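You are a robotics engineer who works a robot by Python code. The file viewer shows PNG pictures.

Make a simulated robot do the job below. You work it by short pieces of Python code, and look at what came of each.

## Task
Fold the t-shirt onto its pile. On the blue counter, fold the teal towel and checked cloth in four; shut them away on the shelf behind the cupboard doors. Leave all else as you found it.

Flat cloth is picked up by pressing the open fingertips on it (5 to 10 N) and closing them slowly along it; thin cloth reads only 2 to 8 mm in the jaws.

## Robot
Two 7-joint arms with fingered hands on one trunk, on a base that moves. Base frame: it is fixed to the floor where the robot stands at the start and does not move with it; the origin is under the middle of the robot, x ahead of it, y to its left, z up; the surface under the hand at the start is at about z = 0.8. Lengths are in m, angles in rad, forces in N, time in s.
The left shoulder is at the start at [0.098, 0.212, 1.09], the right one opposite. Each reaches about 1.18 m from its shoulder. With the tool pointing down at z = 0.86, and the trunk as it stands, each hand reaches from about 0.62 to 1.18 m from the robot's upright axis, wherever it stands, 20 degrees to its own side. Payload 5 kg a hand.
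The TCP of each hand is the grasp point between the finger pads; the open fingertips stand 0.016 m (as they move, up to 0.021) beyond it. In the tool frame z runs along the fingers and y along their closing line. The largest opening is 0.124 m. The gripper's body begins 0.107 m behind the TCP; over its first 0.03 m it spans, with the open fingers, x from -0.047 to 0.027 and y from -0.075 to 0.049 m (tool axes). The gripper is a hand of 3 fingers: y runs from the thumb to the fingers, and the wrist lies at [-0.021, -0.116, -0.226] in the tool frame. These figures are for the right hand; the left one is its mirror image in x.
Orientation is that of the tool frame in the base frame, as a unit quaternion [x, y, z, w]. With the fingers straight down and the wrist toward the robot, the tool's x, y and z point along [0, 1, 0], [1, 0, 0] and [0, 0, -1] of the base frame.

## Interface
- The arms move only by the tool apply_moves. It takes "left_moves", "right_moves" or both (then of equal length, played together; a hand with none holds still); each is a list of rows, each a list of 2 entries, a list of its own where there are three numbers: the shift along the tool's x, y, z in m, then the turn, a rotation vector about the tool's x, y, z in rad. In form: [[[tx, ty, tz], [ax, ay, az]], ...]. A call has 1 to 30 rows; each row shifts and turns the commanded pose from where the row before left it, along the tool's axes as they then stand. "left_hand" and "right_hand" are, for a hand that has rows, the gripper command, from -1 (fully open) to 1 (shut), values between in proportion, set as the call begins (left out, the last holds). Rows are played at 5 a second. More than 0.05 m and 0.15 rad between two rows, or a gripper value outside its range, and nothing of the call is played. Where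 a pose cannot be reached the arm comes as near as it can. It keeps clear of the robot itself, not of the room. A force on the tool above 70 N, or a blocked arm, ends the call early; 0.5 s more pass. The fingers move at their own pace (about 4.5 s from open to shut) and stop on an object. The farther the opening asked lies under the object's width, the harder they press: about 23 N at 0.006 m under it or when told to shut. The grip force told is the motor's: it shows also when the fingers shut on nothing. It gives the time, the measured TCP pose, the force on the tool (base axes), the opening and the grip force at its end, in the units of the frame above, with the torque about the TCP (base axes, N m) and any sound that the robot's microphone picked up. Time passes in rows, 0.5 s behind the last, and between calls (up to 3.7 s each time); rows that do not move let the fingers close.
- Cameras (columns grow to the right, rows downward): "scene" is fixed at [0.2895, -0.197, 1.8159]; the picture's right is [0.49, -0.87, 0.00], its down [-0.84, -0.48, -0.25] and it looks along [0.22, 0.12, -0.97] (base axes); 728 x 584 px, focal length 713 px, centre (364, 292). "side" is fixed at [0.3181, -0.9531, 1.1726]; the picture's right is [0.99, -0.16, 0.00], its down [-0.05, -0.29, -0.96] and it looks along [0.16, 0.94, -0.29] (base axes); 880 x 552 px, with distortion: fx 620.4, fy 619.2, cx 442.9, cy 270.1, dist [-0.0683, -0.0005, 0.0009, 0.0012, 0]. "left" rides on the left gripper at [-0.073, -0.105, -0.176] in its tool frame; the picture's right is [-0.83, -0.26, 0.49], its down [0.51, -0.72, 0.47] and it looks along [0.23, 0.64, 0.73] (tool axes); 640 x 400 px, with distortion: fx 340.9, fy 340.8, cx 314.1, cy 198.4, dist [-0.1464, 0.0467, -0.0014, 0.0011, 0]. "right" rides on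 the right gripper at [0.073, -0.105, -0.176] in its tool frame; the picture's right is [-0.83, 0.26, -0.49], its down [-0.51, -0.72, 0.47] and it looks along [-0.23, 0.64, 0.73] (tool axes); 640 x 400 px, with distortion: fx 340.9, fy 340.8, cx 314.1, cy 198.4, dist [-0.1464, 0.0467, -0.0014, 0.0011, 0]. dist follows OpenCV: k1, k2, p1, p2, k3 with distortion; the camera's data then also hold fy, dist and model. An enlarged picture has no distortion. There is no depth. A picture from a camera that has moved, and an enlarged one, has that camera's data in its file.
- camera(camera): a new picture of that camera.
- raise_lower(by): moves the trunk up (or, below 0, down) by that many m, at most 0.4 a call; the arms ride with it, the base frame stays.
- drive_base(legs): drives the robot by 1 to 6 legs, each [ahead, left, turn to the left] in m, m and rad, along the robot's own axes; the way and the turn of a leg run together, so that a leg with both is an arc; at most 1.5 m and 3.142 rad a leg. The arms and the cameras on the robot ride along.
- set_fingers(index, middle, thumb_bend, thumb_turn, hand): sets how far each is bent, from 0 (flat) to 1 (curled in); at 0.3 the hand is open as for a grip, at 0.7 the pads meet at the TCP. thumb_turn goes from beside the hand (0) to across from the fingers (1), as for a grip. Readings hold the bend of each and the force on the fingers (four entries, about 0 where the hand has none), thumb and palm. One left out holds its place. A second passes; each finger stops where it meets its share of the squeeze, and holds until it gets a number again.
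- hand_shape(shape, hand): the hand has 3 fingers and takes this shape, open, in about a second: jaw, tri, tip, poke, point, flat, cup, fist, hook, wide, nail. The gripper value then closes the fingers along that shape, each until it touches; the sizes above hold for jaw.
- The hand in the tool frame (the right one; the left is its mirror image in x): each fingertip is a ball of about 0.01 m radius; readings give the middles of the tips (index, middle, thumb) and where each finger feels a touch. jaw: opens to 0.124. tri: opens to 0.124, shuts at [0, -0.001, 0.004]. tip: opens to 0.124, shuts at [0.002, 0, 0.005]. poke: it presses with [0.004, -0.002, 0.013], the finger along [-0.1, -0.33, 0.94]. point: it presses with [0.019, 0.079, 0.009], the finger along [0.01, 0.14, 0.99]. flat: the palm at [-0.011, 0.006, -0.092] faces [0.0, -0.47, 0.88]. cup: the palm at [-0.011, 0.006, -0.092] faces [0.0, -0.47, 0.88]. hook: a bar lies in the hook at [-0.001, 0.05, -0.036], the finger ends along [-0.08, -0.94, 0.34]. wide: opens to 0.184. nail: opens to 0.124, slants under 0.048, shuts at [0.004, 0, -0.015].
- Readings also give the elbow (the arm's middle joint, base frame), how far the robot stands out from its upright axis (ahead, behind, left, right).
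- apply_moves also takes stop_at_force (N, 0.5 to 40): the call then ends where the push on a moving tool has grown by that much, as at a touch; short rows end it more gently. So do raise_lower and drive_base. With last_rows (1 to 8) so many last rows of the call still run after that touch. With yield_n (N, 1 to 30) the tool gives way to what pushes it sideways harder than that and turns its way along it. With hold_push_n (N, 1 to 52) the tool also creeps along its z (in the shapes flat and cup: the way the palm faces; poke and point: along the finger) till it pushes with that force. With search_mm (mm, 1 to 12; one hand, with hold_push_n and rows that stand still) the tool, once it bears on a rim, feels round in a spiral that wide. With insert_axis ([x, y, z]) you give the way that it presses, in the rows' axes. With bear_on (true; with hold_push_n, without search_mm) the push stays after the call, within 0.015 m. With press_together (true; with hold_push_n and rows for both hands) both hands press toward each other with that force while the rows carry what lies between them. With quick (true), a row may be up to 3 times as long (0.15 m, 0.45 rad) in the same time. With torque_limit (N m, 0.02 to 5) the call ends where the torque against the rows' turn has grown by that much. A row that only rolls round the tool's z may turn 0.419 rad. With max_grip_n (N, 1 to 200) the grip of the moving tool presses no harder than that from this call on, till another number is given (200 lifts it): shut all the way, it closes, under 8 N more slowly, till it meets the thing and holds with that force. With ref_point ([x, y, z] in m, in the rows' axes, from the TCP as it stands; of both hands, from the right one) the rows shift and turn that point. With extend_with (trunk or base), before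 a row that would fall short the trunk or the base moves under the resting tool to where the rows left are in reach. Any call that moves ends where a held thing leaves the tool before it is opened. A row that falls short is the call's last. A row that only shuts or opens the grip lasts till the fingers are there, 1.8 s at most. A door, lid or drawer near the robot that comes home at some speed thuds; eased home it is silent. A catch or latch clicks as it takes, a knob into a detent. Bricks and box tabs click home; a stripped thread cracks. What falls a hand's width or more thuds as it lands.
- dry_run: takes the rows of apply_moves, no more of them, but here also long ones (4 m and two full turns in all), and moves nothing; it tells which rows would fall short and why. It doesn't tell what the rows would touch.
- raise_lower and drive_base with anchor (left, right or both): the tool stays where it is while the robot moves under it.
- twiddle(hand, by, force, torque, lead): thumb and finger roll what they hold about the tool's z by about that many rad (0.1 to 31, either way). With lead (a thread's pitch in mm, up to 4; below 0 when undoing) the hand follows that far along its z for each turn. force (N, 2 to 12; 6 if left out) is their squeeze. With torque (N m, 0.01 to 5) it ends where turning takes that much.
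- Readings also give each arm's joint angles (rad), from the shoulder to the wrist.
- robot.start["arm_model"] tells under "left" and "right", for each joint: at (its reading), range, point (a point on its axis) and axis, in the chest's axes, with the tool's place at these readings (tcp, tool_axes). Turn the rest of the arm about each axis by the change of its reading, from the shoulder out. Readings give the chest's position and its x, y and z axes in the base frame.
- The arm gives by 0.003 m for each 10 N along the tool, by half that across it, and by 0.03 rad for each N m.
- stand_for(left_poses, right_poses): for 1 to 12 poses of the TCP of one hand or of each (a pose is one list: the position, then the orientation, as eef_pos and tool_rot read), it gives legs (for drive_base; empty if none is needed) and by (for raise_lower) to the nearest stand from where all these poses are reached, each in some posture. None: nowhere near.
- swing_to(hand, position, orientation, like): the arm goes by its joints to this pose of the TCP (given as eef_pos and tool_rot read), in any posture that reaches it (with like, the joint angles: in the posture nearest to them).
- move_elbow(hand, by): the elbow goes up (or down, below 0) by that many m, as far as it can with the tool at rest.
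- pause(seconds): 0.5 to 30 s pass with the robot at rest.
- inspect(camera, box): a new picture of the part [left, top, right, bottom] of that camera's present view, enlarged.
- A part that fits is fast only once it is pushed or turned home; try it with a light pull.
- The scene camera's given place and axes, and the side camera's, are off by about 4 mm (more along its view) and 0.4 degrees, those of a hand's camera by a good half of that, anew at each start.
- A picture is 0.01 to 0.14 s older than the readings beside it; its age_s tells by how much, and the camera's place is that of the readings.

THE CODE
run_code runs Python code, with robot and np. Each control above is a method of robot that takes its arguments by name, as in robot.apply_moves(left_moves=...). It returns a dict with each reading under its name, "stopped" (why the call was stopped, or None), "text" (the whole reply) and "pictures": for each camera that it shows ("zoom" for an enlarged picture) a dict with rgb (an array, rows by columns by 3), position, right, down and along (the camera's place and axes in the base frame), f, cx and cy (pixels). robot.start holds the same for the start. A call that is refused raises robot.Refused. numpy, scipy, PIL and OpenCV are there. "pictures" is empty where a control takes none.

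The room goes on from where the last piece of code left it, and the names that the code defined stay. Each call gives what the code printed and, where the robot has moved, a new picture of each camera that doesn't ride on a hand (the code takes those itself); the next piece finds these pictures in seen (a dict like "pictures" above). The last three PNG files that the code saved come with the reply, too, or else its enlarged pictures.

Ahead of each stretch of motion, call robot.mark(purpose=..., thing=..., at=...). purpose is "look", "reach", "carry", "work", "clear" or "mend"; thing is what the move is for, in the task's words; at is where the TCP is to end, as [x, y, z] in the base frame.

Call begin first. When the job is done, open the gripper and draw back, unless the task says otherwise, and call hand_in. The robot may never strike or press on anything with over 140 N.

Request:
begin()

```text
The code runs in /workdir/runs/start0.
clock: 0.0
left_eef_pos: [0.5964, 0.0805, 1.0774]
left_tool_rot: [0.707, 0.708, 0.002, 0.003]
left_ft_force: [0.0, 0.0, 0.0]
left_ft_torque: [0.0, 0.0, 0.0]
left_grip_width: 0.1238
left_finger_force: 0.1
left_shape: jaw
left_bend: [0.3, 0.3, 0.3, 0.97]
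left_finger forces: [0.1, 0.1, 0.1, 0.1, 0.0, 0.1]
left_fingertips: [[-0.0096, 0.0706, 0.0042], [0.0158, 0.072, 0.0051], [0.0002, -0.0717, 0.0027]]
left_joint angles: [2.525, 0.808, -1.372, 2.283, 1.377, -1.684, 1.443]
left_elbow: [0.433, 0.533, 1.212]
right_eef_pos: [0.4982, -0.3313, 1.1441]
right_tool_rot: [0.707, 0.708, -0.002, 0.001]
right_ft_force: [0.0, 0.0, 0.0]
right_ft_torque: [0.0, 0.0, 0.0]
right_grip_width: 0.1238
right_finger_force: 0.0
right_shape: jaw
right_bend: [0.3, 0.3, 0.3, 0.97]
right_finger forces: [0.1, 0.0, 0.1, 0.0, 0.0, 0.0]
right_fingertips: [[0.009, 0.0708, 0.004], [-0.0156, 0.0725, 0.0049], [0.0002, -0.072, 0.0027]]
right_joint angles: [2.354, 1.396, -0.906, 2.349, -1.501, 1.763, -2.215]
right_elbow: [0.2039, -0.6781, 1.1291]
trunk travel left (down, up): [-0.279, 0.284]
robot x, y, heading: [0.001, 0.0029, -0.003]
stands out: [0.69, 0.3, 0.61, 0.76]
chest position: [0.0823, 0.0001, 1.1022]
chest axes: [[0.8094, 0.0, -0.5873], [-0.0001, 1.0, 0.0], [0.5873, 0.0, 0.8094]]
at 0 s; pictures: scene, side
```

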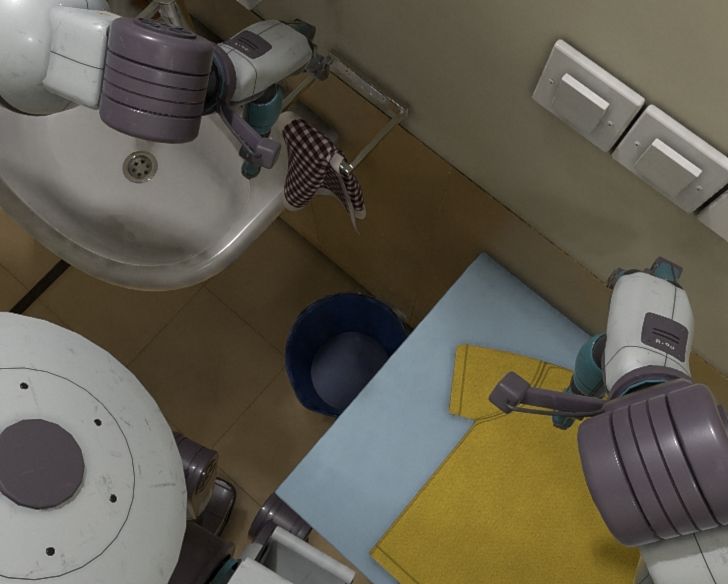

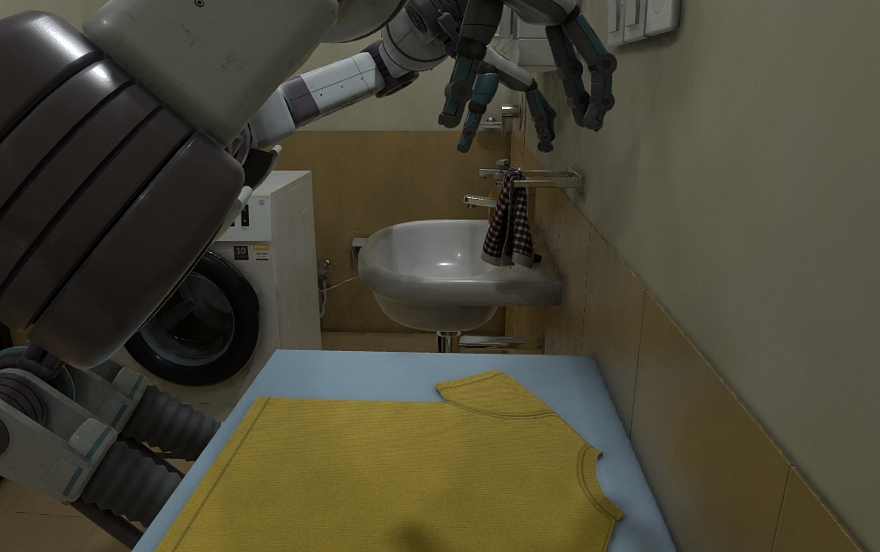

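```python
from PIL import Image
import cv2, json
def save(pic,name,scale=1):
    im=Image.fromarray(pic['rgb'])
    if scale!=1: im=im.resize((int(im.width*scale),int(im.height*scale)),Image.LANCZOS)
    im.save(name)
print({k:(v if k not in('pictures',) else list(v.keys())) for k,v in robot.start.items()})
L=robot.camera(camera='left')['pictures']; R=robot.camera(camera='right')['pictures']
print(L.keys(), {k:v for k,v in L['left'].items() if k!='rgb'})
print({k:v for k,v in robot.start['pictures']['scene'].items() if k!='rgb'})
print({k:v for k,v in robot.start['pictures']['side'].items() if k!='rgb'})
save(L['left'],'l.png',1.5); save(R['right'],'r.png',1.5)
```

```text
{'stopped': None, 'text': 'clock: 0.0\nleft_eef_pos: [0.5964, 0.0805, 1.0774]\nleft_tool_rot: [0.707, 0.708, 0.002, 0.003]\nleft_ft_force: [0.0, 0.0, 0.0]\nleft_ft_torque: [0.0, 0.0, 0.0]\nleft_grip_width: 0.1238\nleft_finger_force: 0.1\nleft_shape: jaw\nleft_bend: [0.3, 0.3, 0.3, 0.97]\nleft_finger forces: [0.1, 0.1, 0.1, 0.1, 0.0, 0.1]\nleft_fingertips: [[-0.0096, 0.0706, 0.0042], [0.0158, 0.072, 0.0051], [0.0002, -0.0717, 0.0027]]\nleft_joint angles: [2.525, 0.808, -1.372, 2.283, 1.377, -1.684, 1.443]\nleft_elbow: [0.433, 0.533, 1.212]\nright_eef_pos: [0.4982, -0.3313, 1.1441]\nright_tool_rot: [0.707, 0.708, -0.002, 0.001]\nright_ft_force: [0.0, 0.0, 0.0]\nright_ft_torque: [0.0, 0.0, 0.0]\nright_grip_width: 0.1238\nright_finger_force: 0.0\nright_shape: jaw\nright_bend: [0.3, 0.3, 0.3, 0.97]\nright_finger forces: [0.1, 0.0, 0.1, 0.0, 0.0, 0.0]\nright_fingertips: [[0.009, 0.0708, 0.004], [-0.0156, 0.0725, 0.0049], [0.0002, -0.072, 0.0027]]\nright_joint angles: [2.354, 1.396, -0.906, 2.349, -1.501, 1.763, -2.215]\nright_elbow: [0.2039, -0.6781, 1.1291]\ntrunk travel left (down, up): [-0.279, 0.284]\nrobot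 x, y, heading: [0.001, 0.0029, -0.003]\nstands out: [0.69, 0.3, 0.61, 0.76]\nchest position: [0.0823, 0.0001, 1.1022]\nchest axes: [[0.8094, 0.0, -0.5873], [-0.0001, 1.0, 0.0], [0.5873, 0.0, 0.8094]]', 'clock': 0.0, 'left_eef_pos': [0.5964, 0.0805, 1.0774], 'left_tool_rot': [0.707, 0.708, 0.002, 0.003], 'left_ft_force': [0.0, 0.0, 0.0], 'left_ft_torque': [0.0, 0.0, 0.0], 'left_grip_width': 0.1238, 'left_finger_force': 0.1, 'left_shape': 'jaw', 'left_bend': [0.3, 0.3, 0.3, 0.97], 'left_finger forces': [0.1, 0.1, 0.1, 0.1, 0.0, 0.1], 'left_fingertips': [[-0.0096, 0.0706, 0.0042], [0.0158, 0.072, 0.0051], [0.0002, -0.0717, 0.0027]], 'left_joint angles': [2.525, 0.808, -1.372, 2.283, 1.377, -1.684, 1.443], 'left_elbow': [0.433, 0.533, 1.212], 'right_eef_pos': [0.4982, -0.3313, 1.1441], 'right_tool_rot': [0.707, 0.708, -0.002, 0.001], 'right_ft_force': [0.0, 0.0, 0.0], 'right_ft_torque': [0.0, 0.0, 0.0], 'right_grip_width': 0.1238, 'right_finger_force': 0.0, 'right_shape': 'jaw', 'right_bend': [0.3, 0.3, 0.3, 0.97], 'right_finger forces': [0.1, 0.0, 0.1, 0.0, 0.0, 0.0], 'right_fingertips': [[0.009, 0.0708, 0.004], [-0.0156, 0.0725, 0.0049], [0.0002, -0.072, 0.0027]], 'right_joint angles': [2.354, 1.396, -0.906, 2.349, -1.501, 1.763, -2.215], 'right_elbow': [0.2039, -0.6781, 1.1291], 'trunk travel left (down, up)': [-0.279, 0.284], 'robot x, y, heading': [0.001, 0.0029, -0.003], 'stands out': [0.69, 0.3, 0.61, 0.76], 'chest position': [0.0823, 0.0001, 1.1022], 'chest axes': [[0.8094, 0.0, -0.5873], [-0.0001, 1.0, 0.0], [0.5873, 0.0, 0.8094]], 'pictures': ['scene', 'right', 'left', 'side'], 'arm_model': {'left': {'at': [2.52636, 0.80809, -1.37148, 2.28254, 1.37689, -1.68494, 1.44321], 'range': [[-1.15192, 2.96706], [-0.40143, 2.56563], [-2.56563, 2.56563], [0.03491, 2.51327],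 [-2.86234, 2.86234], [-2.00713, 2.00713], [-3.00197, 3.00197]], 'point': [[0.02, 0.1279, 0.0], [0.02, 0.2117, 0.0], [0.0772, 0.3155, 0.081], [0.2196, 0.5333, 0.2948], [0.2259, 0.3979, 0.3485], [0.204, 0.1021, 0.3954], [0.2566, 0.102, 0.3796]], 'axis': [[0.0, -1.0, 0.0], [-0.8166, 0.0, 0.5772], [-0.3987, -0.723, -0.5642], [0.8831, -0.1368, -0.4488], [0.0732, 0.985, -0.1562], [-0.2846, -0.1295, -0.9499], [-0.958, 0.0011, 0.2869]], 'slides': [False, False, False, False, False, False, False], 'tcp': [0.4308, 0.0804, 0.2823], 'tool_axes': [[0.0004, 1.0, -0.0025], [0.8056, 0.0012, 0.5924], [0.5924, -0.0022, -0.8056]]}, 'right': {'at': [2.35462, 1.39679, -0.90495, 2.34886, -1.50116, 1.76191, -2.21465], 'range': [[-1.15192, 2.96706], [-0.40143, 2.56563], [-2.56563, 2.56563], [0.03491, 2.51327], [-2.86234, 2.86234], [-2.00713, 2.00713], [-3.00197, 3.00197]], 'point': [[0.02, -0.128, 0.0], [0.02, -0.2117, 0.0], [0.0376, -0.3531, 0.0175], [0.0827, -0.678, 0.0938], [0.0878, -0.5884, 0.2087], [0.086, -0.3517, 0.3934], [0.1386, -0.3519, 0.3772]], 'axis': [[0.0, -1.0, 0.0], [0.706, 0.0, -0.7082], [0.1226, -0.9849, 0.1222], [-0.9861, -0.1069, 0.1274], [-0.006, 0.7883, 0.6153], [-0.2344, 0.597, -0.7672], [0.9556, -0.0036, -0.2948]], 'slides': [False, False, False, False, False, False, False], 'tcp': [0.312, -0.3314, 0.2784], 'tool_axes': [[0.0023, 1.0, -0.0049], [0.8105, 0.001, 0.5857], [0.5857, -0.0053, -0.8105]]}}}
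dict_keys(['left']) {'position': array([0.4912, 0.0079, 1.2541]), 'right': array([-0.2571, -0.8311, -0.4933]), 'down': array([-0.7192,  0.5055, -0.4767]), 'along': array([ 0.6454,  0.2322, -0.7277]), 'f': 340.9, 'cx': 314.1, 'cy': 198.4, 'fy': 340.8, 'dist': array([-0.1464,  0.0467, -0.0014,  0.0011,  0.    ]), 'model': 'radial', 'age_s': 0.096}
{'position': array([ 0.2895, -0.197 ,  1.8159]), 'right': array([ 0.4909, -0.8712,  0.    ]), 'down': array([-0.8434, -0.4752, -0.2509]), 'along': array([ 0.2186,  0.1231, -0.968 ]), 'f': 713.4, 'cx': 364.0, 'cy': 292.0, 'age_s': 0.107}
{'position': array([ 0.3181, -0.9531,  1.1726]), 'right': array([ 0.9865, -0.1636,  0.    ]), 'down': array([-0.0476, -0.2871, -0.9567]), 'along': array([ 0.1565,  0.9438, -0.291 ]), 'f': 620.4, 'cx': 442.9, 'cy': 270.1, 'fy': 619.2, 'dist': array([-0.0683, -0.0005,  0.0009,  0.0012,  0.    ]), 'model': 'radial', 'age_s': 0.091}
at 0 s; pictures: l.png, r.png
```

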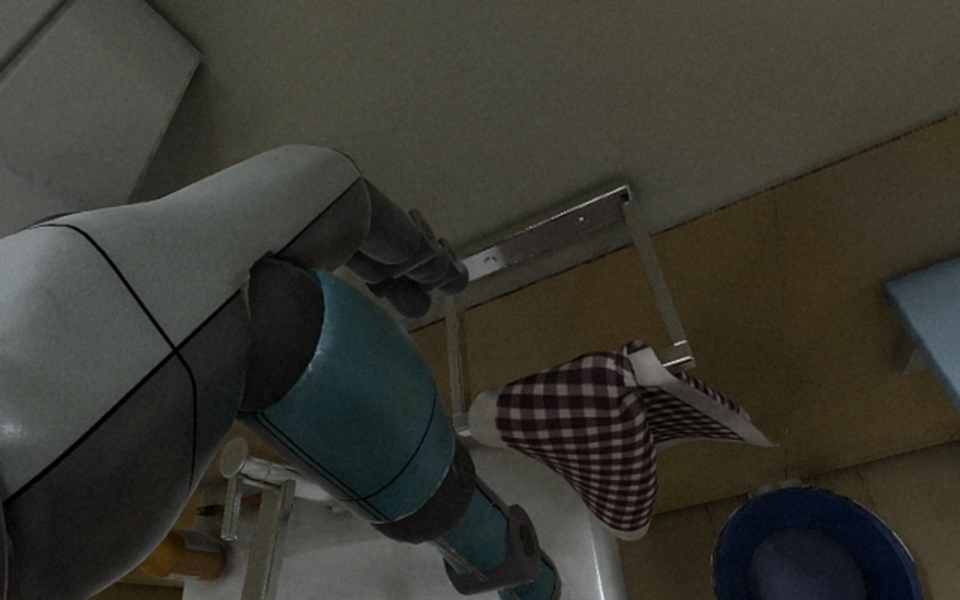

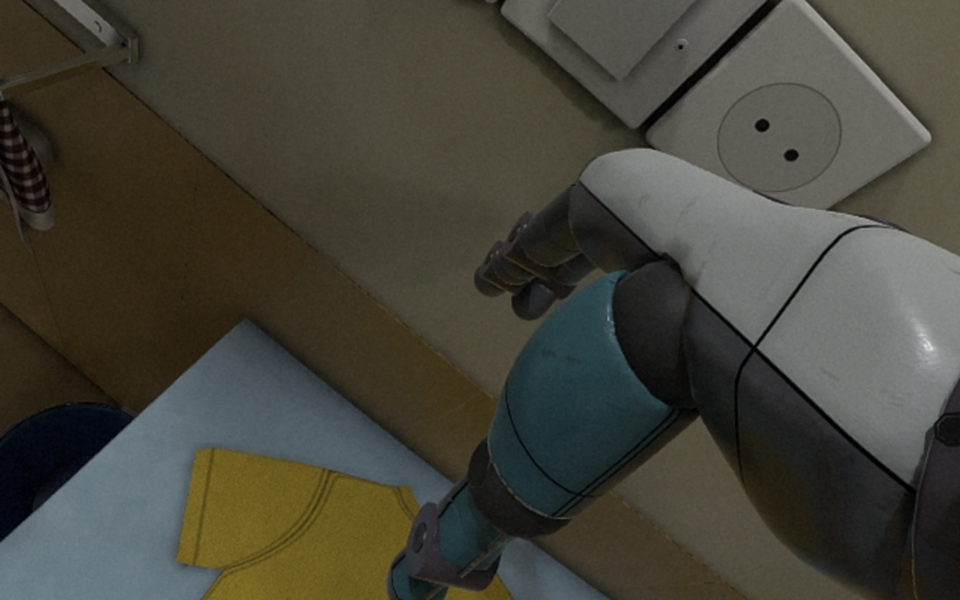

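```python
from scipy.spatial.transform import Rotation as Rot
np.set_printoptions(precision=4,suppress=True,linewidth=160)
def ray(p,u,v):
    fy=p.get('fy',p['f'])
    if p.get('dist') is not None:
        K=np.array([[p['f'],0,p['cx']],[0,fy,p['cy']],[0,0,1.]])
        xy=cv2.undistortPointsIter(np.array([[[u,v]]],float),K,np.array(p['dist'],float),None,None,(3,100,1e-9))[0,0]
    else: xy=np.array([(u-p['cx'])/p['f'],(v-p['cy'])/fy])
    d=np.array(p['right'])*xy[0]+np.array(p['down'])*xy[1]+np.array(p['along'])
    return np.array(p['position'],float),d/np.linalg.norm(d)
def onz(p,u,v,z):
    o,d=ray(p,u,v); return o+d*(z-o[2])/d[2]
def onax(p,u,v,ax,val):
    o,d=ray(p,u,v); return o+d*(val-o[ax])/d[ax]
def tri(*obs):
    A=np.zeros((3,3));b=np.zeros(3);rs=[]
    for p,u,v in obs:
        o,d=ray(p,u,v);M=np.eye(3)-np.outer(d,d);A+=M;b+=M@o;rs.append((o,M))
    x=np.linalg.solve(A,b)
    return x,[round(float(np.linalg.norm(M@(x-o))),4) for o,M in rs]
def proj(p,X):
    X=np.atleast_2d(np.array(X,float))-np.array(p['position'])
    c=np.stack([X@np.array(p['right']),X@np.array(p['down']),X@np.array(p['along'])],1)
    x=c[:,0]/c[:,2];y=c[:,1]/c[:,2]
    if p.get('dist') is not None:
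        k1,k2,p1,p2,k3=p['dist'];r2=x*x+y*y;s=1+k1*r2+k2*r2**2+k3*r2**3
        x,y=x*s+2*p1*x*y+p2*(r2+2*x*x),y*s+p1*(r2+2*y*y)+2*p2*x*y
    return np.stack([p['f']*x+p['cx'],p.get('fy',p['f'])*y+p['cy']],1),c[:,2]
S0=robot.start['pictures']['scene'];D0=robot.start['pictures']['side'];L0=L['left'];R0=R['right']
print('counter far left corner',tri((S0,483,252),(D0,592,356),(R0,245/1.5,319/1.5),(L0,886/1.5,283/1.5)))
print('counter near left',tri((S0,277,492),(D0,275,350)))
print('shirt hem left',tri((S0,371,553),(D0,257,398)))
print('sleeve corners',tri((S0,449,414),(D0,436,385)),tri((S0,459,346),(D0,499,371)))
print('armpit',tri((S0,474,421),(D0,445,402)))
print('rail end',tri((S0,346,167),(L0,680/1.5,357/1.5)))
print('rail wall',tri((S0,404,114),(L0,626/1.5,197/1.5)))
for u,v in [(600,449),(598,484),(623,517)]: print(onz(D0,u,v,0.8))
save(S0,'s.png',1.6);save(D0,'d.png',1.5)
z=robot.inspect(camera='side',box=[440,120,620,290]);save(z['pictures']['zoom'],'z.png')
```

```text
counter far left corner (array([ 0.6589, -0.1934,  0.8002]), [0.0014, 0.0005, 0.0061, 0.0058])
counter near left (array([ 0.2129, -0.1032,  0.8016]), [0.0007, 0.0007])
shirt hem left (array([ 0.2063, -0.2538,  0.8052]), [0.002, 0.002])
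sleeve corners (array([ 0.4232, -0.2589,  0.8077]), [0.0012, 0.0012]) (array([ 0.5146, -0.2265,  0.8044]), [0.0005, 0.0005])
armpit (array([ 0.4306, -0.2941,  0.8026]), [0.0007, 0.0007])
rail end (array([ 0.5886, -0.0044,  1.0379]), [0.001, 0.001])
rail wall (array([ 0.6852, -0.0286,  1.0364]), [0.0031, 0.0031])
[ 0.5761 -0.418   0.8   ]
[ 0.55  -0.475  0.8  ]
[ 0.5531 -0.525   0.8   ]
at 0 s; pictures: s.png, d.png, z.png
```

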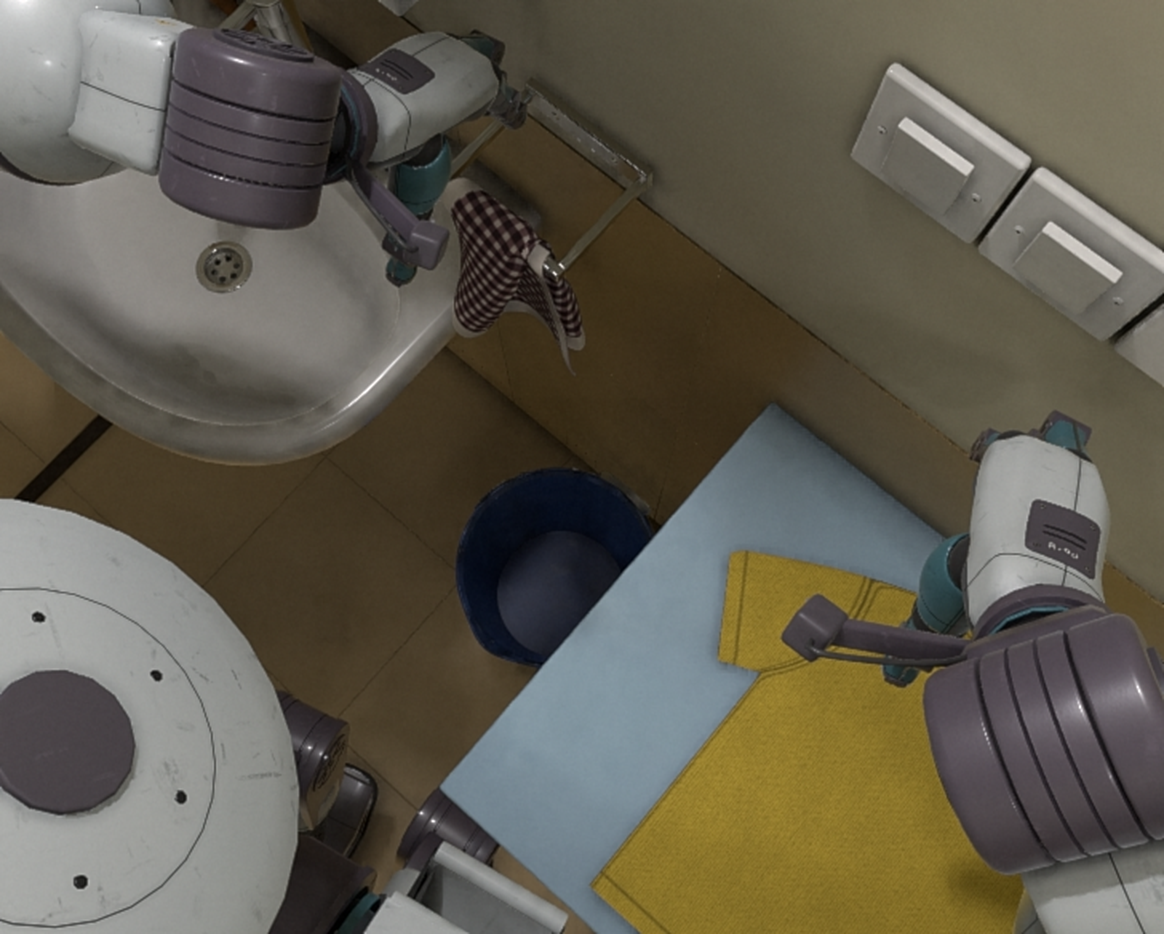

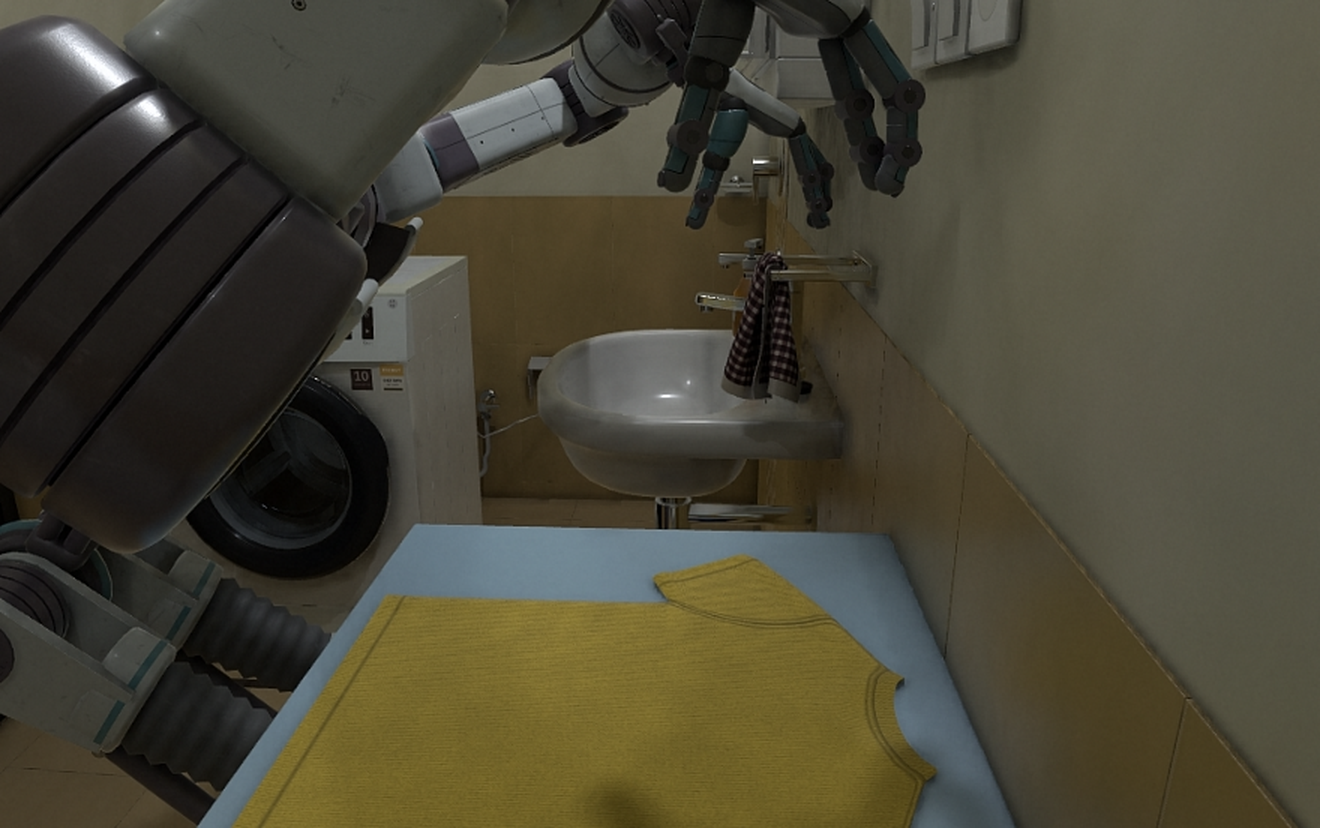

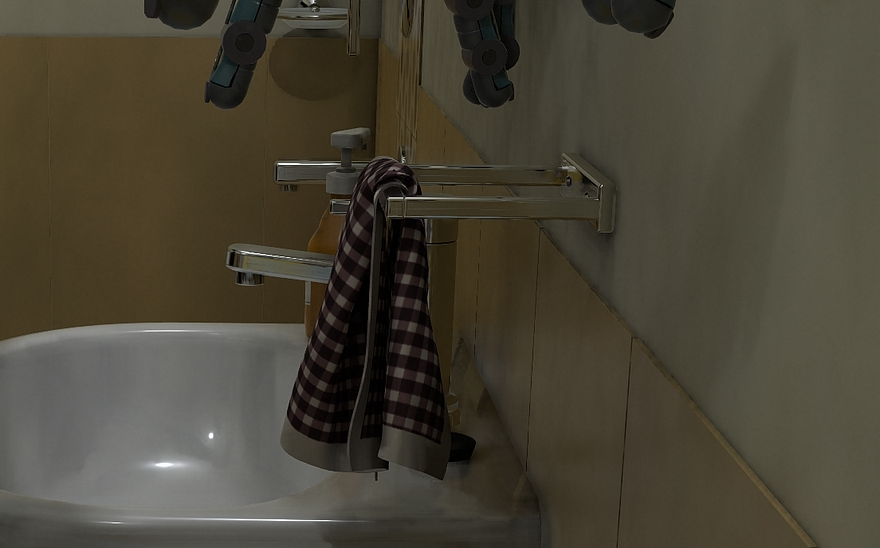

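```python
ST=dict(robot.start)
def upd(r):
    global ST
    for k,v in r.items():
        if k!='pictures': ST[k]=v
    return r
def pose(h): return np.array(ST[h+'_eef_pos'],float),Rot.from_quat(ST[h+'_tool_rot'])
TH=np.arctan2(-0.1934+0.1032,0.6589-0.2129);print(np.degrees(TH))
def setroom(th):
    global TH,RZ,N_,T_
    TH=th;RZ=Rot.from_euler('z',TH);N_=RZ.apply([1,0,0]);T_=RZ.apply([0,1,0])
setroom(TH)
def W(p): return RZ.apply(np.array(p,float))      # room -> base
def U(p): return RZ.inv().apply(np.array(p,float)) # base -> room
RD=Rot.from_matrix(np.array([[0,1,0],[1,0,0],[0,0,-1.]]).T)
def ori(yaw=0,pitch=0,roll=0):
    "room yaw (deg), pitch: fingers tip away from the wrist (deg), roll about the closing line"
    return RZ*Rot.from_euler('z',yaw,degrees=True)*Rot.from_euler('y',-pitch,degrees=True)*Rot.from_euler('x',roll,degrees=True)*RD
def torows(p0,R0,P,Rs):
    rows=[];p=p0;Rr=R0
    for q,Q in zip(P,Rs):
        rows.append([[float(x) for x in Rr.inv().apply(q-p)],[float(x) for x in (Rr.inv()*Q).as_rotvec()]]);p=q;Rr=Q
    return rows
def dense(p0,R0,wps,smooth=0.0,M=400):
    P=[p0]+[np.array(w[0],float) for w in wps];Q=[R0]
    for w in wps: Q.append(w[1] if w[1] is not None else Q[-1])
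    PP=[P[0]];QQ=[Q[0].as_quat()]
    for i in range(len(P)-1):
        d=np.linalg.norm(P[i+1]-P[i]);rv=(Q[i].inv()*Q[i+1]).as_rotvec()
        m=max(1,int(max(d,np.linalg.norm(rv)/3)/0.002))
        for k in range(1,m+1):
            PP.append(P[i]+(P[i+1]-P[i])*k/m);q=(Q[i]*Rot.from_rotvec(rv*k/m)).as_quat()
            QQ.append(q if q@QQ[-1]>0 else -q)
    PP=np.array(PP);QQ=np.array(QQ)
    w=int(smooth/0.002)
    if w>0 and len(PP)>4:
        P2=PP.copy();Q2=QQ.copy()
        for i in range(len(PP)):
            k=min(w,i,len(PP)-1-i);P2[i]=PP[i-k:i+k+1].mean(0);Q2[i]=QQ[i-k:i+k+1].mean(0)
        PP,QQ=P2,Q2
    return PP,Rot.from_quat(QQ)
def plen(PP,QQ):
    d=np.linalg.norm(np.diff(PP,axis=0),axis=1);a=(QQ[:-1].inv()*QQ[1:]).magnitude()
    return np.r_[0,np.cumsum(np.maximum(np.maximum(d,a/3),1e-9))]
def sample(PP,QQ,n,ease=True):
    s=plen(PP,QQ)
    w=np.ones(n)
    if ease and n>=5: w[0]=w[-1]=0.45;w[1]=w[-2]=0.85
    u=np.cumsum(w)/w.sum()*s[-1]
    P=np.stack([np.interp(u,s,PP[:,k]) for k in range(3)],1)
    q=QQ.as_quat()
    for i in range(1,len(q)):
        if q[i]@q[i-1]<0:q[i]*=-1
    Q=Rot.from_quat(np.stack([np.interp(u,s,q[:,k]) for k in range(4)],1))
    return P,[Q[i] for i in range(n)]
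def plan(left=None,right=None,step=0.04,smooth=0.04,n=None,start={}):
    D={}
    for h,w in(('left',left),('right',right)):
        if w is not None:
            p0,R0=start.get(h) or pose(h);D[h]=(p0,R0)+dense(p0,R0,w,smooth)
    if n is None:
        n=max(int(np.ceil(plen(d[2],d[3])[-1]/step)) for d in D.values())
        n=max(n,1)
        if n>=4:n+=2
    return {h+'_moves':torows(d[0],d[1],*sample(d[2],d[3],n)) for h,d in D.items()}
def show(r=None):
    if r is not None: print('stopped:',r.get('stopped'),'| clock',r.get('clock'), '| sound', [l for l in r['text'].split('\n') if 'sound' in l or 'heard' in l or 'short' in l])
    for h in('left','right'):
        p,Q=pose(h)
        print(h,'room',U(p),'z-ax',U(Q.apply([0,0,1])).round(2),'y-ax',U(Q.apply([0,1,0])).round(2),'F',U(ST[h+'_ft_force']).round(1),'w',ST[h+'_grip_width'],'gf',ST[h+'_finger_force'],'elb',U(ST[h+'_elbow']).round(2))
    b=ST['robot x, y, heading'];print('base room',U([b[0],b[1],0])[:2],np.degrees(b[2]-TH).round(1),'chest',U(ST['chest position']),'out',ST['stands out'])
def dry(m): 
    r=robot.dry_run(**{k:v for k,v in m.items() if k.endswith('_moves')});print(r['text']);return r
def play(m,**kw):
    n=len(next(iter(m.values())));r=None
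    k=int(np.ceil(n/30));sz=int(np.ceil(n/k))
    for i in range(0,n,sz):
        r=upd(robot.apply_moves(**{a:v[i:i+sz] for a,v in m.items()},**kw))
        if r['stopped']:break
    return r
show()
m=plan(right=[(W([0.46,-0.33,1.25]),ori(-95,25))],left=[(W([0.45,0.25,1.16]),ori(40,5)),(W([0.25,0.55,1.22]),ori(125,25))])
print(len(m['left_moves']));dry(m)
```

```text
-11.433403922214515
left room [0.5686 0.1971 1.0774] z-ax [ 0.01  0.   -1.  ] y-ax [0.98 0.2  0.01] F [0. 0. 0.] w 0.1238 gf 0.1 elb [0.32 0.61 1.21]
right room [ 0.554  -0.226   1.1441] z-ax [-0. -0. -1.] y-ax [ 0.98  0.2  -0.  ] F [0. 0. 0.] w 0.1238 gf 0.0 elb [ 0.33 -0.62  1.13]
base room [0.0004 0.003 ] 11.3 chest [0.0806 0.0164 1.1022] out [0.69, 0.3, 0.61, 0.76]
19
left hand would fall short: row 6, 7, 8, 9, 10, 11, 12, 13, 14, 15, 16, 17, 18, 19 (row 6: joint 1, 6 at its end (1 is at the shoulder); short by 0.006 m and 0.017 rad; another posture of the arm reaches the last pose; with extend_with the robot looks for a place from which the rows are in reach)
right hand would fall short: row 6, 7, 8, 9, 10, 11, 12, 13, 14, 15, 16, 17, 18, 19 (row 6: joint 1, 6 at its end (1 is at the shoulder); short by 0.01 m and 0.105 rad; another posture of the arm reaches the last pose; with extend_with the robot looks for a place from which the rows are in reach)
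left fingertips at the last pose, as now bent (base frame): [[0.336, 0.554, 1.246], [0.313, 0.545, 1.246], [0.38, 0.43, 1.188]]
right fingertips at the last pose, as now bent (base frame): [[0.375, -0.48, 1.276], [0.351, -0.475, 1.276], [0.403, -0.353, 1.218]]
at 0 s; pictures: scene, side
```

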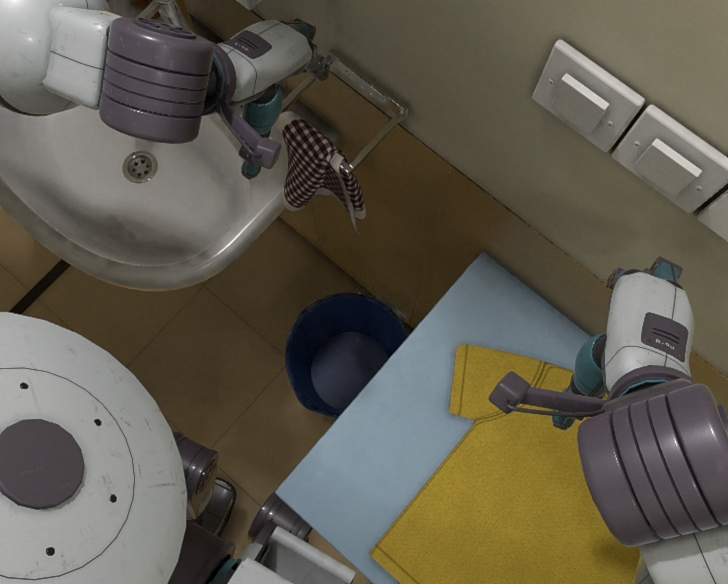

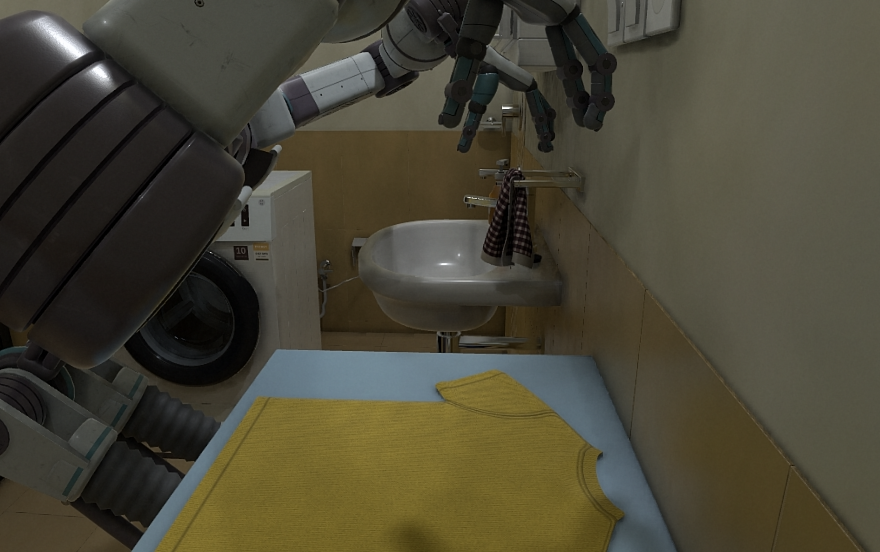

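```python
from scipy.optimize import least_squares
AM=robot.start['arm_model']
def _rm(a,t):
    K=np.array([[0,-a[2],a[1]],[a[2],0,-a[0]],[-a[1],a[0],0]]);return np.eye(3)+np.sin(t)*K+(1-np.cos(t))*K@K
AX={h:[np.array(a)/np.linalg.norm(a) for a in AM[h]['axis']] for h in AM}
PT={h:np.array(AM[h]['point']) for h in AM}
TA={h:Rot.from_matrix(np.array(AM[h]['tool_axes']).T).as_matrix() for h in AM}
LIM={h:np.array(AM[h]['range']) for h in AM}
def chest(): return np.array(ST['chest position']),np.array(ST['chest axes']).T
def fk(h,q,ch=None,jac=False):
    c,C=ch or chest();Rm=C.copy();t=c.copy();pts=[];axs=[]
    for i in range(7):
        pts.append(Rm@PT[h][i]+t);axs.append(Rm@AX[h][i])
        Ri=_rm(AX[h][i],q[i]-AM[h]['at'][i]);t=t+Rm@(PT[h][i]-Ri@PT[h][i]);Rm=Rm@Ri
    p=Rm@np.array(AM[h]['tcp'])+t;Q=Rm@TA[h]
    if jac: return p,Q,np.array(pts),np.array([np.r_[np.cross(a,p-o),a] for a,o in zip(axs,pts)]).T
    return p,Q,np.array(pts)
def jq(h): return np.array(ST[h+'_joint angles'])
CAM={'left':dict(p=np.array([-0.073,-0.105,-0.176]),r=np.array([-0.83,-0.26,0.49]),d=np.array([0.51,-0.72,0.47]),a=np.array([0.23,0.64,0.73])),
     'right':dict(p=np.array([0.073,-0.105,-0.176]),r=np.array([-0.83,0.26,-0.49]),d=np.array([-0.51,-0.72,0.47]),a=np.array([-0.23,0.64,0.73]))}
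for h in('left','right'):
    p,Q,pts=fk(h,jq(h));print(h,p,pose(h)[0]);print(np.array([U(x) for x in pts]))
def lookq(h,dirn,campos,q0=None,wq=0.05,wroll=0.3,wp=1.0):
    q0=jq(h) if q0 is None else q0;dirn=W(dirn)/np.linalg.norm(dirn)
    def f(q):
        p,Q,pts=fk(h,q)
        return np.r_[(Q@CAM[h]['a']-dirn)*1.5,wp*(p+Q@CAM[h]['p']-W(campos)),wroll*(Q@CAM[h]['r'])[2],wq*(q-q0)]
    s=least_squares(f,np.clip(q0,LIM[h][:,0]+.16,LIM[h][:,1]-.16),bounds=(LIM[h][:,0]+.15,LIM[h][:,1]-.15));q=s.x
    p,Q,pts=fk(h,q)
    print(h,'q',q.round(2),'dq',(q-q0).round(2),'\n  tcp',U(p).round(2),'cam',U(p+Q@CAM[h]['p']).round(2),'along',U(Q@CAM[h]['a']).round(2),'right',U(Q@CAM[h]['r']).round(2),'down',U(Q@CAM[h]['d']).round(2),'elb',U(pts[3]).round(2),'wr',U(pts[5]).round(2))
    return q
lookq('left',[-0.6,-0.6,-0.5],[0.25,0.55,1.6]);
lookq('left',[-0.8,-0.3,-0.5],[0.25,0.65,1.5],wroll=0.05);
lookq('right',[-0.3,-0.8,-0.45],[0.35,-0.45,1.45],wroll=0.05);
lookq('right',[-0.6,-0.6,-0.45],[0.25,-0.55,1.45],wroll=0.05);
z=robot.inspect(camera='side',box=[0,250,330,552]);save(z['pictures']['zoom'],'z.png')
z=robot.inspect(camera='side',box=[440,0,700,160]);save(z['pictures']['zoom'],'z2.png')
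```

```text
left [0.5966 0.0803 1.0767] [0.5964 0.0805 1.0774]
[[0.0711 0.145  1.0905]
 [0.0545 0.2271 1.0905]
 [0.126  0.3475 1.1223]
 [0.319  0.6087 1.2114]
 [0.3818 0.4832 1.251 ]
 [0.4501 0.1952 1.3016]
 [0.4826 0.2016 1.2579]]
right [ 0.4983 -0.3312  1.1435] [ 0.4982 -0.3313  1.1441]
[[ 0.1219 -0.1058  1.0905]
 [ 0.1385 -0.1879  1.0905]
 [ 0.1907 -0.3216  1.0943]
 [ 0.3351 -0.6238  1.1295]
 [ 0.3876 -0.5216  1.2194]
 [ 0.4455 -0.2683  1.3697]
 [ 0.4779 -0.262   1.3256]]
left q [ 2.68 -0.25  0.79  1.68  2.71 -1.84  1.65] dq [ 0.16 -1.06  2.17 -0.6   1.34 -0.15  0.2 ] 
  tcp [0.11 0.42 1.52] cam [0.23 0.54 1.66] along [-0.6  -0.62 -0.49] right [-0.74  0.66  0.07] down [ 0.29  0.41 -0.87] elb [0.47 0.21 1.33] wr [0.32 0.5  1.64]
left q [ 0.97  2.42 -0.43  2.25  2.49 -1.86  2.31] dq [-1.56  1.61  0.94 -0.03  1.11 -0.17  0.87] 
  tcp [0.19 0.49 1.06] cam [0.35 0.59 1.17] along [-0.77 -0.31 -0.55] right [ 0.56  0.08 -0.82] down [ 0.29 -0.95  0.12] elb [-0.09  0.53  1.43] wr [0.32 0.56 1.27]
right q [ 1.64  2.42 -0.59  2.06 -2.01  1.86 -1.5 ] dq [-0.72  1.02  0.31 -0.29 -0.5   0.09  0.71] 
  tcp [ 0.38 -0.74  1.28] cam [ 0.45 -0.58  1.41] along [-0.28 -0.84 -0.47] right [-0.91  0.08  0.39] down [-0.3   0.54 -0.79] elb [-0.07 -0.57  1.3 ] wr [ 0.35 -0.54  1.43]
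right q [ 1.37  2.42 -0.8   1.35 -1.88  1.86 -2.85] dq [-0.98  1.02  0.1  -0.99 -0.38  0.09 -0.64] 
  tcp [ 0.21 -0.91  1.29] cam [ 0.37 -0.8   1.38] along [-0.6  -0.65 -0.47] right [-0.17 -0.47  0.86] down [-0.78  0.6   0.17] elb [-0.   -0.56  1.36] wr [ 0.34 -0.81  1.48]
at 0 s; pictures: z.png, z2.png
```

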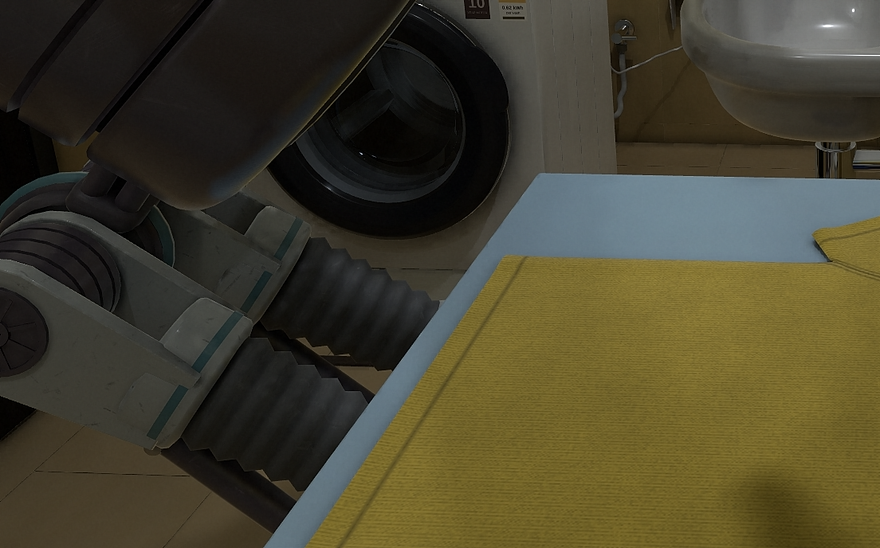

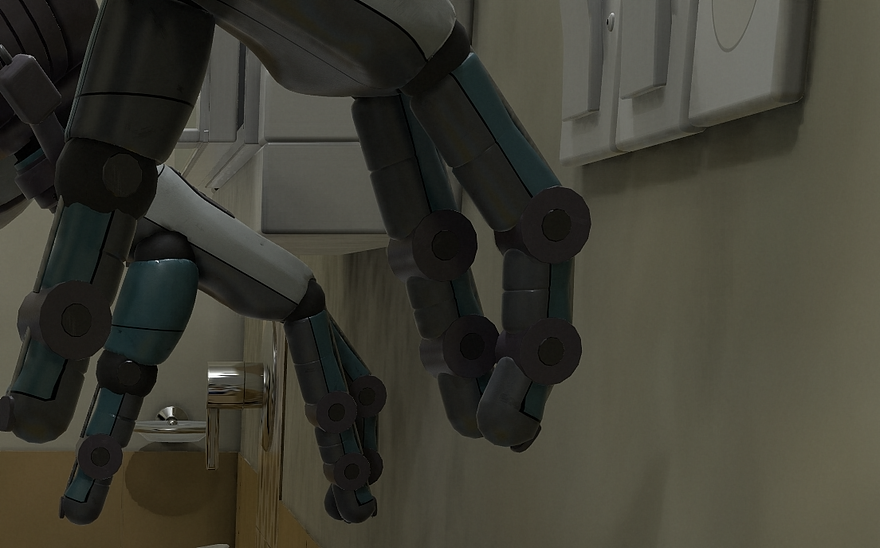

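```python
def segd(a,b,c,d):
    # min distance between segments (sampled)
    s=np.linspace(0,1,12)[:,None];P=a+(b-a)*s
    v=d-c;t=np.clip(((P-c)@v)/(v@v+1e-12),0,1)[:,None]
    return np.linalg.norm(P-(c+t*v),axis=1).min()
def inview(h,p,Q,X):
    c=p+Q@CAM[h]['p'];Y=(X-c)@Q
    x=Y@CAM[h]['r'];y=Y@CAM[h]['d'];z=Y@CAM[h]['a']
    u=x/np.maximum(z,1e-3);v=y/np.maximum(z,1e-3)
    ok=(z>0)&(abs(u)<0.98)&(abs(v)<0.58)
    s=u if h=='right' else -u
    ok&=~((s>-0.1)&(v>-0.3))
    return ok,c
body=[(np.array([0.12,0,1.3]),np.array([0.16,0,1.4]),0.15),(np.array([-0.1,0,0.8]),np.array([0.08,0,1.1]),0.17)]
def vis(h,q,X):
    p,Q,pts=fk(h,q);ok,c=inview(h,p,Q,X)
    caps=body+[(pts[1],pts[3],0.07),(pts[3],pts[4],0.06)]
    for i in np.where(ok)[0]:
        dirn=X[i]-c;e=c+dirn/np.linalg.norm(dirn)*min(1.0,np.linalg.norm(dirn))
        for a,b,r in caps:
            if segd(c,e,a,b)<r: ok[i]=False;break
    return ok
def safe(h,q):
    p,Q,pts=fk(h,q);c=p+Q@CAM[h]['p']
    S=np.array([U(x) for x in[p,p+Q@np.array([0,0.08,0]),c,pts[3],pts[5],pts[4]]])
    if S[:,0].max()>0.52 or S[:,2].min()<1.0: return False
    for s in S:
        if s[1]<-0.45 and s[0]>0.3 and s[2]>1.25: return False
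        if s[1]<-0.85: return False
    for a,b,r in body:
        if segd(pts[5],p,a,b)<r+0.12 or segd(pts[3],pts[5],a,b)<r+0.08: return False
    return True
XB=W([[n,t,z] for n in(-0.55,-0.9) for t in(-0.7,-0.3,0.1) for z in(0.05,0.7)])
XR=W([[n,t,z] for n in(0.55,0.0) for t in(-1.0,-1.4,-1.8) for z in(0.8,)]+[[0.6,-1.5,1.3],[0,-1.5,0.1]])
rng=np.random.default_rng(0)
import time
for h,X in(('left',XB),('right',XR),('right',np.r_[XB,XR])):
    t0=time.time();res=[];q0=jq(h)
    while time.time()-t0<14:
        q=np.clip(q0+rng.normal(0,0.75,7),LIM[h][:,0]+.12,LIM[h][:,1]-.12)
        p,Q,pts=fk(h,q)
        if inview(h,p,Q,X)[0].mean()<0.5 or not safe(h,q):continue
        f=vis(h,q,X).mean();res.append((f-0.2*np.linalg.norm(q-q0),f,q))
    res.sort(key=lambda x:-x[0]);print(h,len(res))
    for sc,f,q in res[:4]:
        p,Q,pts=fk(h,q)
        print(round(f,2),'q',q.round(2),'dq',(q-q0).round(2),'\n   tcp',U(p).round(2),'cam',U(p+Q@CAM[h]['p']).round(2),'along',U(Q@CAM[h]['a']).round(2),'down',U(Q@CAM[h]['d']).round(2),'elb',U(pts[3]).round(2),'wr',U(pts[5]).round(2))
```

```text
left 194
0.92 q [ 2.85  0.14  0.17  1.9   2.74 -1.73  1.39] dq [ 0.32 -0.66  1.54 -0.38  1.36 -0.04 -0.05] 
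   tcp [-0.06  0.23  1.47] cam [-0.07  0.34  1.65] along [-0.   -0.66 -0.75] down [ 0.31  0.71 -0.63] elb [0.39 0.37 1.4 ] wr [0.03 0.36 1.67]
0.83 q [ 2.69  0.24  0.4   2.37  2.74 -1.19  1.31] dq [ 0.16 -0.57  1.78  0.08  1.37  0.49 -0.14] 
   tcp [-0.13  0.25  1.3 ] cam [-0.12  0.41  1.44] along [-0.19 -0.86 -0.48] down [ 0.5   0.33 -0.8 ] elb [0.41 0.43 1.34] wr [-0.01  0.4   1.46]
0.83 q [ 2.85 -0.17  0.37  2.39  2.74 -1.56  1.57] dq [ 0.32 -0.98  1.75  0.11  1.37  0.13  0.13] 
   tcp [-0.07  0.22  1.25] cam [-0.11  0.33  1.44] along [ 0.03 -0.62 -0.78] down [ 0.59  0.64 -0.49] elb [0.42 0.23 1.4 ] wr [-0.01  0.32  1.48]
0.83 q [ 2.85  0.09  0.41  2.39  2.74 -1.06  1.15] dq [ 0.32 -0.72  1.78  0.11  1.37  0.62 -0.29] 
   tcp [-0.18  0.25  1.27] cam [-0.14  0.41  1.42] along [-0.34 -0.76 -0.54] down [ 0.71  0.16 -0.68] elb [0.4  0.35 1.4 ] wr [-0.04  0.37  1.46]
right 225
1.0 q [ 2.14  2.45 -0.78  2.3  -2.21  1.89 -2.88] dq [-0.21  1.05  0.12 -0.05 -0.71  0.12 -0.67] 
   tcp [ 0.24 -0.73  1.22] cam [ 0.28 -0.52  1.27] along [ 0.01 -0.97 -0.21] down [-0.99  0.02 -0.1 ] elb [-0.14 -0.58  1.14] wr [ 0.24 -0.52  1.36]
1.0 q [ 2.07  2.45 -0.89  2.39 -2.34  1.89 -2.88] dq [-0.28  1.05  0.01  0.04 -0.84  0.12 -0.67] 
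   tcp [ 0.25 -0.72  1.19] cam [ 0.3  -0.51  1.21] along [-0.01 -0.99 -0.11] down [-1.    0.    0.06] elb [-0.13 -0.58  1.16] wr [ 0.27 -0.5   1.31]
0.88 q [ 1.73  2.45 -0.69  2.39 -2.06  1.89 -2.57] dq [-0.62  1.05  0.21  0.04 -0.56  0.12 -0.36] 
   tcp [ 0.31 -0.66  1.19] cam [ 0.36 -0.45  1.23] along [-0.02 -0.98 -0.2 ] down [-1.    0.02  0.04] elb [-0.09 -0.57  1.27] wr [ 0.33 -0.45  1.33]
0.88 q [ 2.    2.45 -1.08  2.39 -2.36  1.89 -2.51] dq [-0.35  1.05 -0.18  0.04 -0.86  0.12 -0.3 ] 
   tcp [ 0.27 -0.73  1.1 ] cam [ 0.35 -0.53  1.14] along [-0.16 -0.97 -0.19] down [-0.98  0.17 -0.05] elb [-0.13 -0.58  1.18] wr [ 0.31 -0.52  1.24]
right 53
0.55 q [ 1.72  1.3  -0.1   2.39  0.06  1.89 -2.88] dq [-0.64 -0.09  0.81  0.04  1.56  0.12 -0.67] 
   tcp [ 0.22 -0.29  1.2 ] cam [ 0.31 -0.33  1.4 ] along [-0.51  0.34 -0.79] down [ 0.4  -0.72 -0.57] elb [ 0.36 -0.61  1.06] wr [ 0.41 -0.3   1.37]
0.55 q [ 2.2   1.33 -0.08  2.39  0.35  1.89 -2.2 ] dq [-0.15 -0.07  0.83  0.04  1.85  0.12  0.02] 
   tcp [ 0.08 -0.33  1.25] cam [ 0.13 -0.32  1.46] along [-0.29  0.17 -0.94] down [ 0.15 -0.96 -0.23] elb [ 0.35 -0.62  1.13] wr [ 0.24 -0.34  1.45]
0.55 q [ 2.85  0.56 -0.46  1.54  0.02  1.89 -2.52] dq [ 0.49 -0.83  0.45 -0.81  1.52  0.12 -0.31] 
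   tcp [ 0.18 -0.23  1.58] cam [ 0.25 -0.3   1.77] along [-0.46  0.44 -0.77] down [ 0.61 -0.47 -0.63] elb [ 0.49 -0.36  1.37] wr [ 0.34 -0.25  1.77]
0.5 q [ 1.1   2.45 -1.49  1.71 -1.37  1.89 -2.21] dq [-1.25  1.05 -0.58 -0.64  0.13  0.12  0.01] 
   tcp [ 0.07 -0.76  1.03] cam [ 0.28 -0.8   1.04] along [-0.98  0.03 -0.17] down [-0.07  0.83  0.55] elb [ 0.05 -0.55  1.4 ] wr [ 0.28 -0.83  1.14]
at 0 s; pictures: none, as the robot has not moved
```

```python
def desc(h,q):
    p,Q,pts=fk(h,q)
    print(' q',np.round(q,2),'tcp',U(p).round(2),'cam',U(p+Q@CAM[h]['p']).round(2),'along',U(Q@CAM[h]['a']).round(2),'right',U(Q@CAM[h]['r']).round(2),'elb',U(pts[3]).round(2),'wr',U(pts[5]).round(2))
XB2=W([[n,t,z] for n in(-0.5,-0.9) for t in(-1.2,-0.8,-0.4,0.0) for z in(0.05,0.7)]+[[-1.2,-0.4,1.1],[-0.2,-1.2,0.3]])
q0=jq('right');h='right'
best=np.array([2.2,1.33,-0.08,2.39,0.35,1.89,-2.2]);bs=-9
t0=time.time()
while time.time()-t0<25:
    q=np.clip(best+rng.normal(0,rng.choice([0.05,0.15,0.4]),7),LIM[h][:,0]+.1,LIM[h][:,1]-.1)
    if not safe(h,q):continue
    f=vis(h,q,XB2).mean();sc=f-0.15*np.linalg.norm(q-q0)
    if sc>bs:bs,best,bf=sc,q,f
print(bf,best-q0,vis(h,best,XB2))
for s in np.linspace(0,1,7): desc(h,q0+(best-q0)*s)
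```

```text
0.8888888888888888 [ 0.1194 -0.4129  0.168  -0.0619  1.6296  0.1139 -0.4547] [ True  True  True  True  True  True False  True  True  True  True  True  True  True  True  True  True False]
 q [ 2.35  1.4  -0.91  2.35 -1.5   1.76 -2.22] tcp [ 0.55 -0.23  1.14] cam [ 0.44 -0.17  1.32] along [ 0.67 -0.1  -0.73] right [ 0.42 -0.76  0.49] elb [ 0.34 -0.62  1.13] wr [ 0.45 -0.27  1.37]
 q [ 2.37  1.33 -0.88  2.34 -1.23  1.78 -2.29] tcp [ 0.49 -0.19  1.15] cam [ 0.4  -0.16  1.34] along [ 0.54  0.05 -0.84] right [ 0.68 -0.61  0.39] elb [ 0.36 -0.61  1.14] wr [ 0.44 -0.25  1.39]
 q [ 2.39  1.26 -0.85  2.33 -0.96  1.8  -2.37] tcp [ 0.43 -0.17  1.16] cam [ 0.36 -0.16  1.37] along [ 0.35  0.17 -0.92] right [ 0.88 -0.4   0.26] elb [ 0.39 -0.59  1.15] wr [ 0.43 -0.23  1.4 ]
 q [ 2.41  1.19 -0.82  2.32 -0.69  1.82 -2.44] tcp [ 0.36 -0.16  1.18] cam [ 0.33 -0.17  1.39] along [ 0.14  0.23 -0.96] right [ 0.98 -0.14  0.11] elb [ 0.41 -0.58  1.16] wr [ 0.42 -0.22  1.42]
 q [ 2.43  1.12 -0.79  2.31 -0.41  1.84 -2.52] tcp [ 0.3  -0.17  1.21] cam [ 0.31 -0.18  1.42] along [-0.08  0.23 -0.97] right [ 0.99  0.15 -0.05] elb [ 0.44 -0.56  1.17] wr [ 0.41 -0.2   1.43]
 q [ 2.45  1.05 -0.77  2.3  -0.14  1.86 -2.59] tcp [ 0.25 -0.2   1.24] cam [ 0.29 -0.2   1.46] along [-0.29  0.16 -0.94] right [ 0.88  0.42 -0.2 ] elb [ 0.46 -0.53  1.18] wr [ 0.4  -0.19  1.45]
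 q [ 2.47  0.98 -0.74  2.29  0.13  1.88 -2.67] tcp [ 0.22 -0.23  1.29] cam [ 0.29 -0.21  1.49] along [-0.48  0.04 -0.88] right [ 0.69  0.64 -0.35] elb [ 0.48 -0.51  1.19] wr [ 0.39 -0.17  1.46]
at 0 s; pictures: none, as the robot has not moved
```

```python
qg=np.array([2.42,1.12,-0.52,2.29,0.25,1.88,-2.6]);desc('right',qg)
p,Q,_=fk('right',qg)
robot.mark(purpose='look',thing='floor behind the robot and the cupboard',at=p.tolist())
r=upd(robot.swing_to(hand='right',position=p.tolist(),orientation=Rot.from_matrix(Q).as_quat().tolist(),like=qg.tolist()));show(r)
def cam(n): return robot.camera(camera=n)['pictures'][n]
def bright(rgb,g=0.7): return (255*(rgb/255.)**g).astype(np.uint8)
def sv(pic,name,scale=1.5,g=0.7,rot=0):
    im=Image.fromarray(bright(pic['rgb'],g));im=im.resize((int(im.width*scale),int(im.height*scale)),Image.LANCZOS)
    if rot: im=im.rotate(rot,expand=True)
    im.save(name)
R1=cam('right');sv(R1,'r.png',2)
```

```text
q [ 2.42  1.12 -0.52  2.29  0.25  1.88 -2.6 ] tcp [ 0.17 -0.29  1.3 ] cam [ 0.24 -0.29  1.5 ] along [-0.45  0.15 -0.88] right [ 0.74  0.6  -0.28] elb [ 0.43 -0.56  1.17] wr [ 0.34 -0.26  1.48]
stopped: None | clock 3.4 | sound []
left room [0.5685 0.1969 1.0775] z-ax [ 0.01  0.   -1.  ] y-ax [0.98 0.2  0.01] F [0.1 0.2 0.1] w 0.1238 gf 0.1 elb [0.32 0.61 1.21]
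right room [ 0.1705 -0.2909  1.298 ] z-ax [-0.46 -0.56 -0.69] y-ax [-0.45  0.82 -0.36] F [ 3.2  2.1 -0.8] w 0.1238 gf 0.0 elb [ 0.45 -0.54  1.16]
base room [0.0004 0.003 ] 11.3 chest [0.0801 0.0162 1.103 ] out [0.69, 0.3, 0.61, 0.72]
at 3 s; pictures: scene, side, r.png
```

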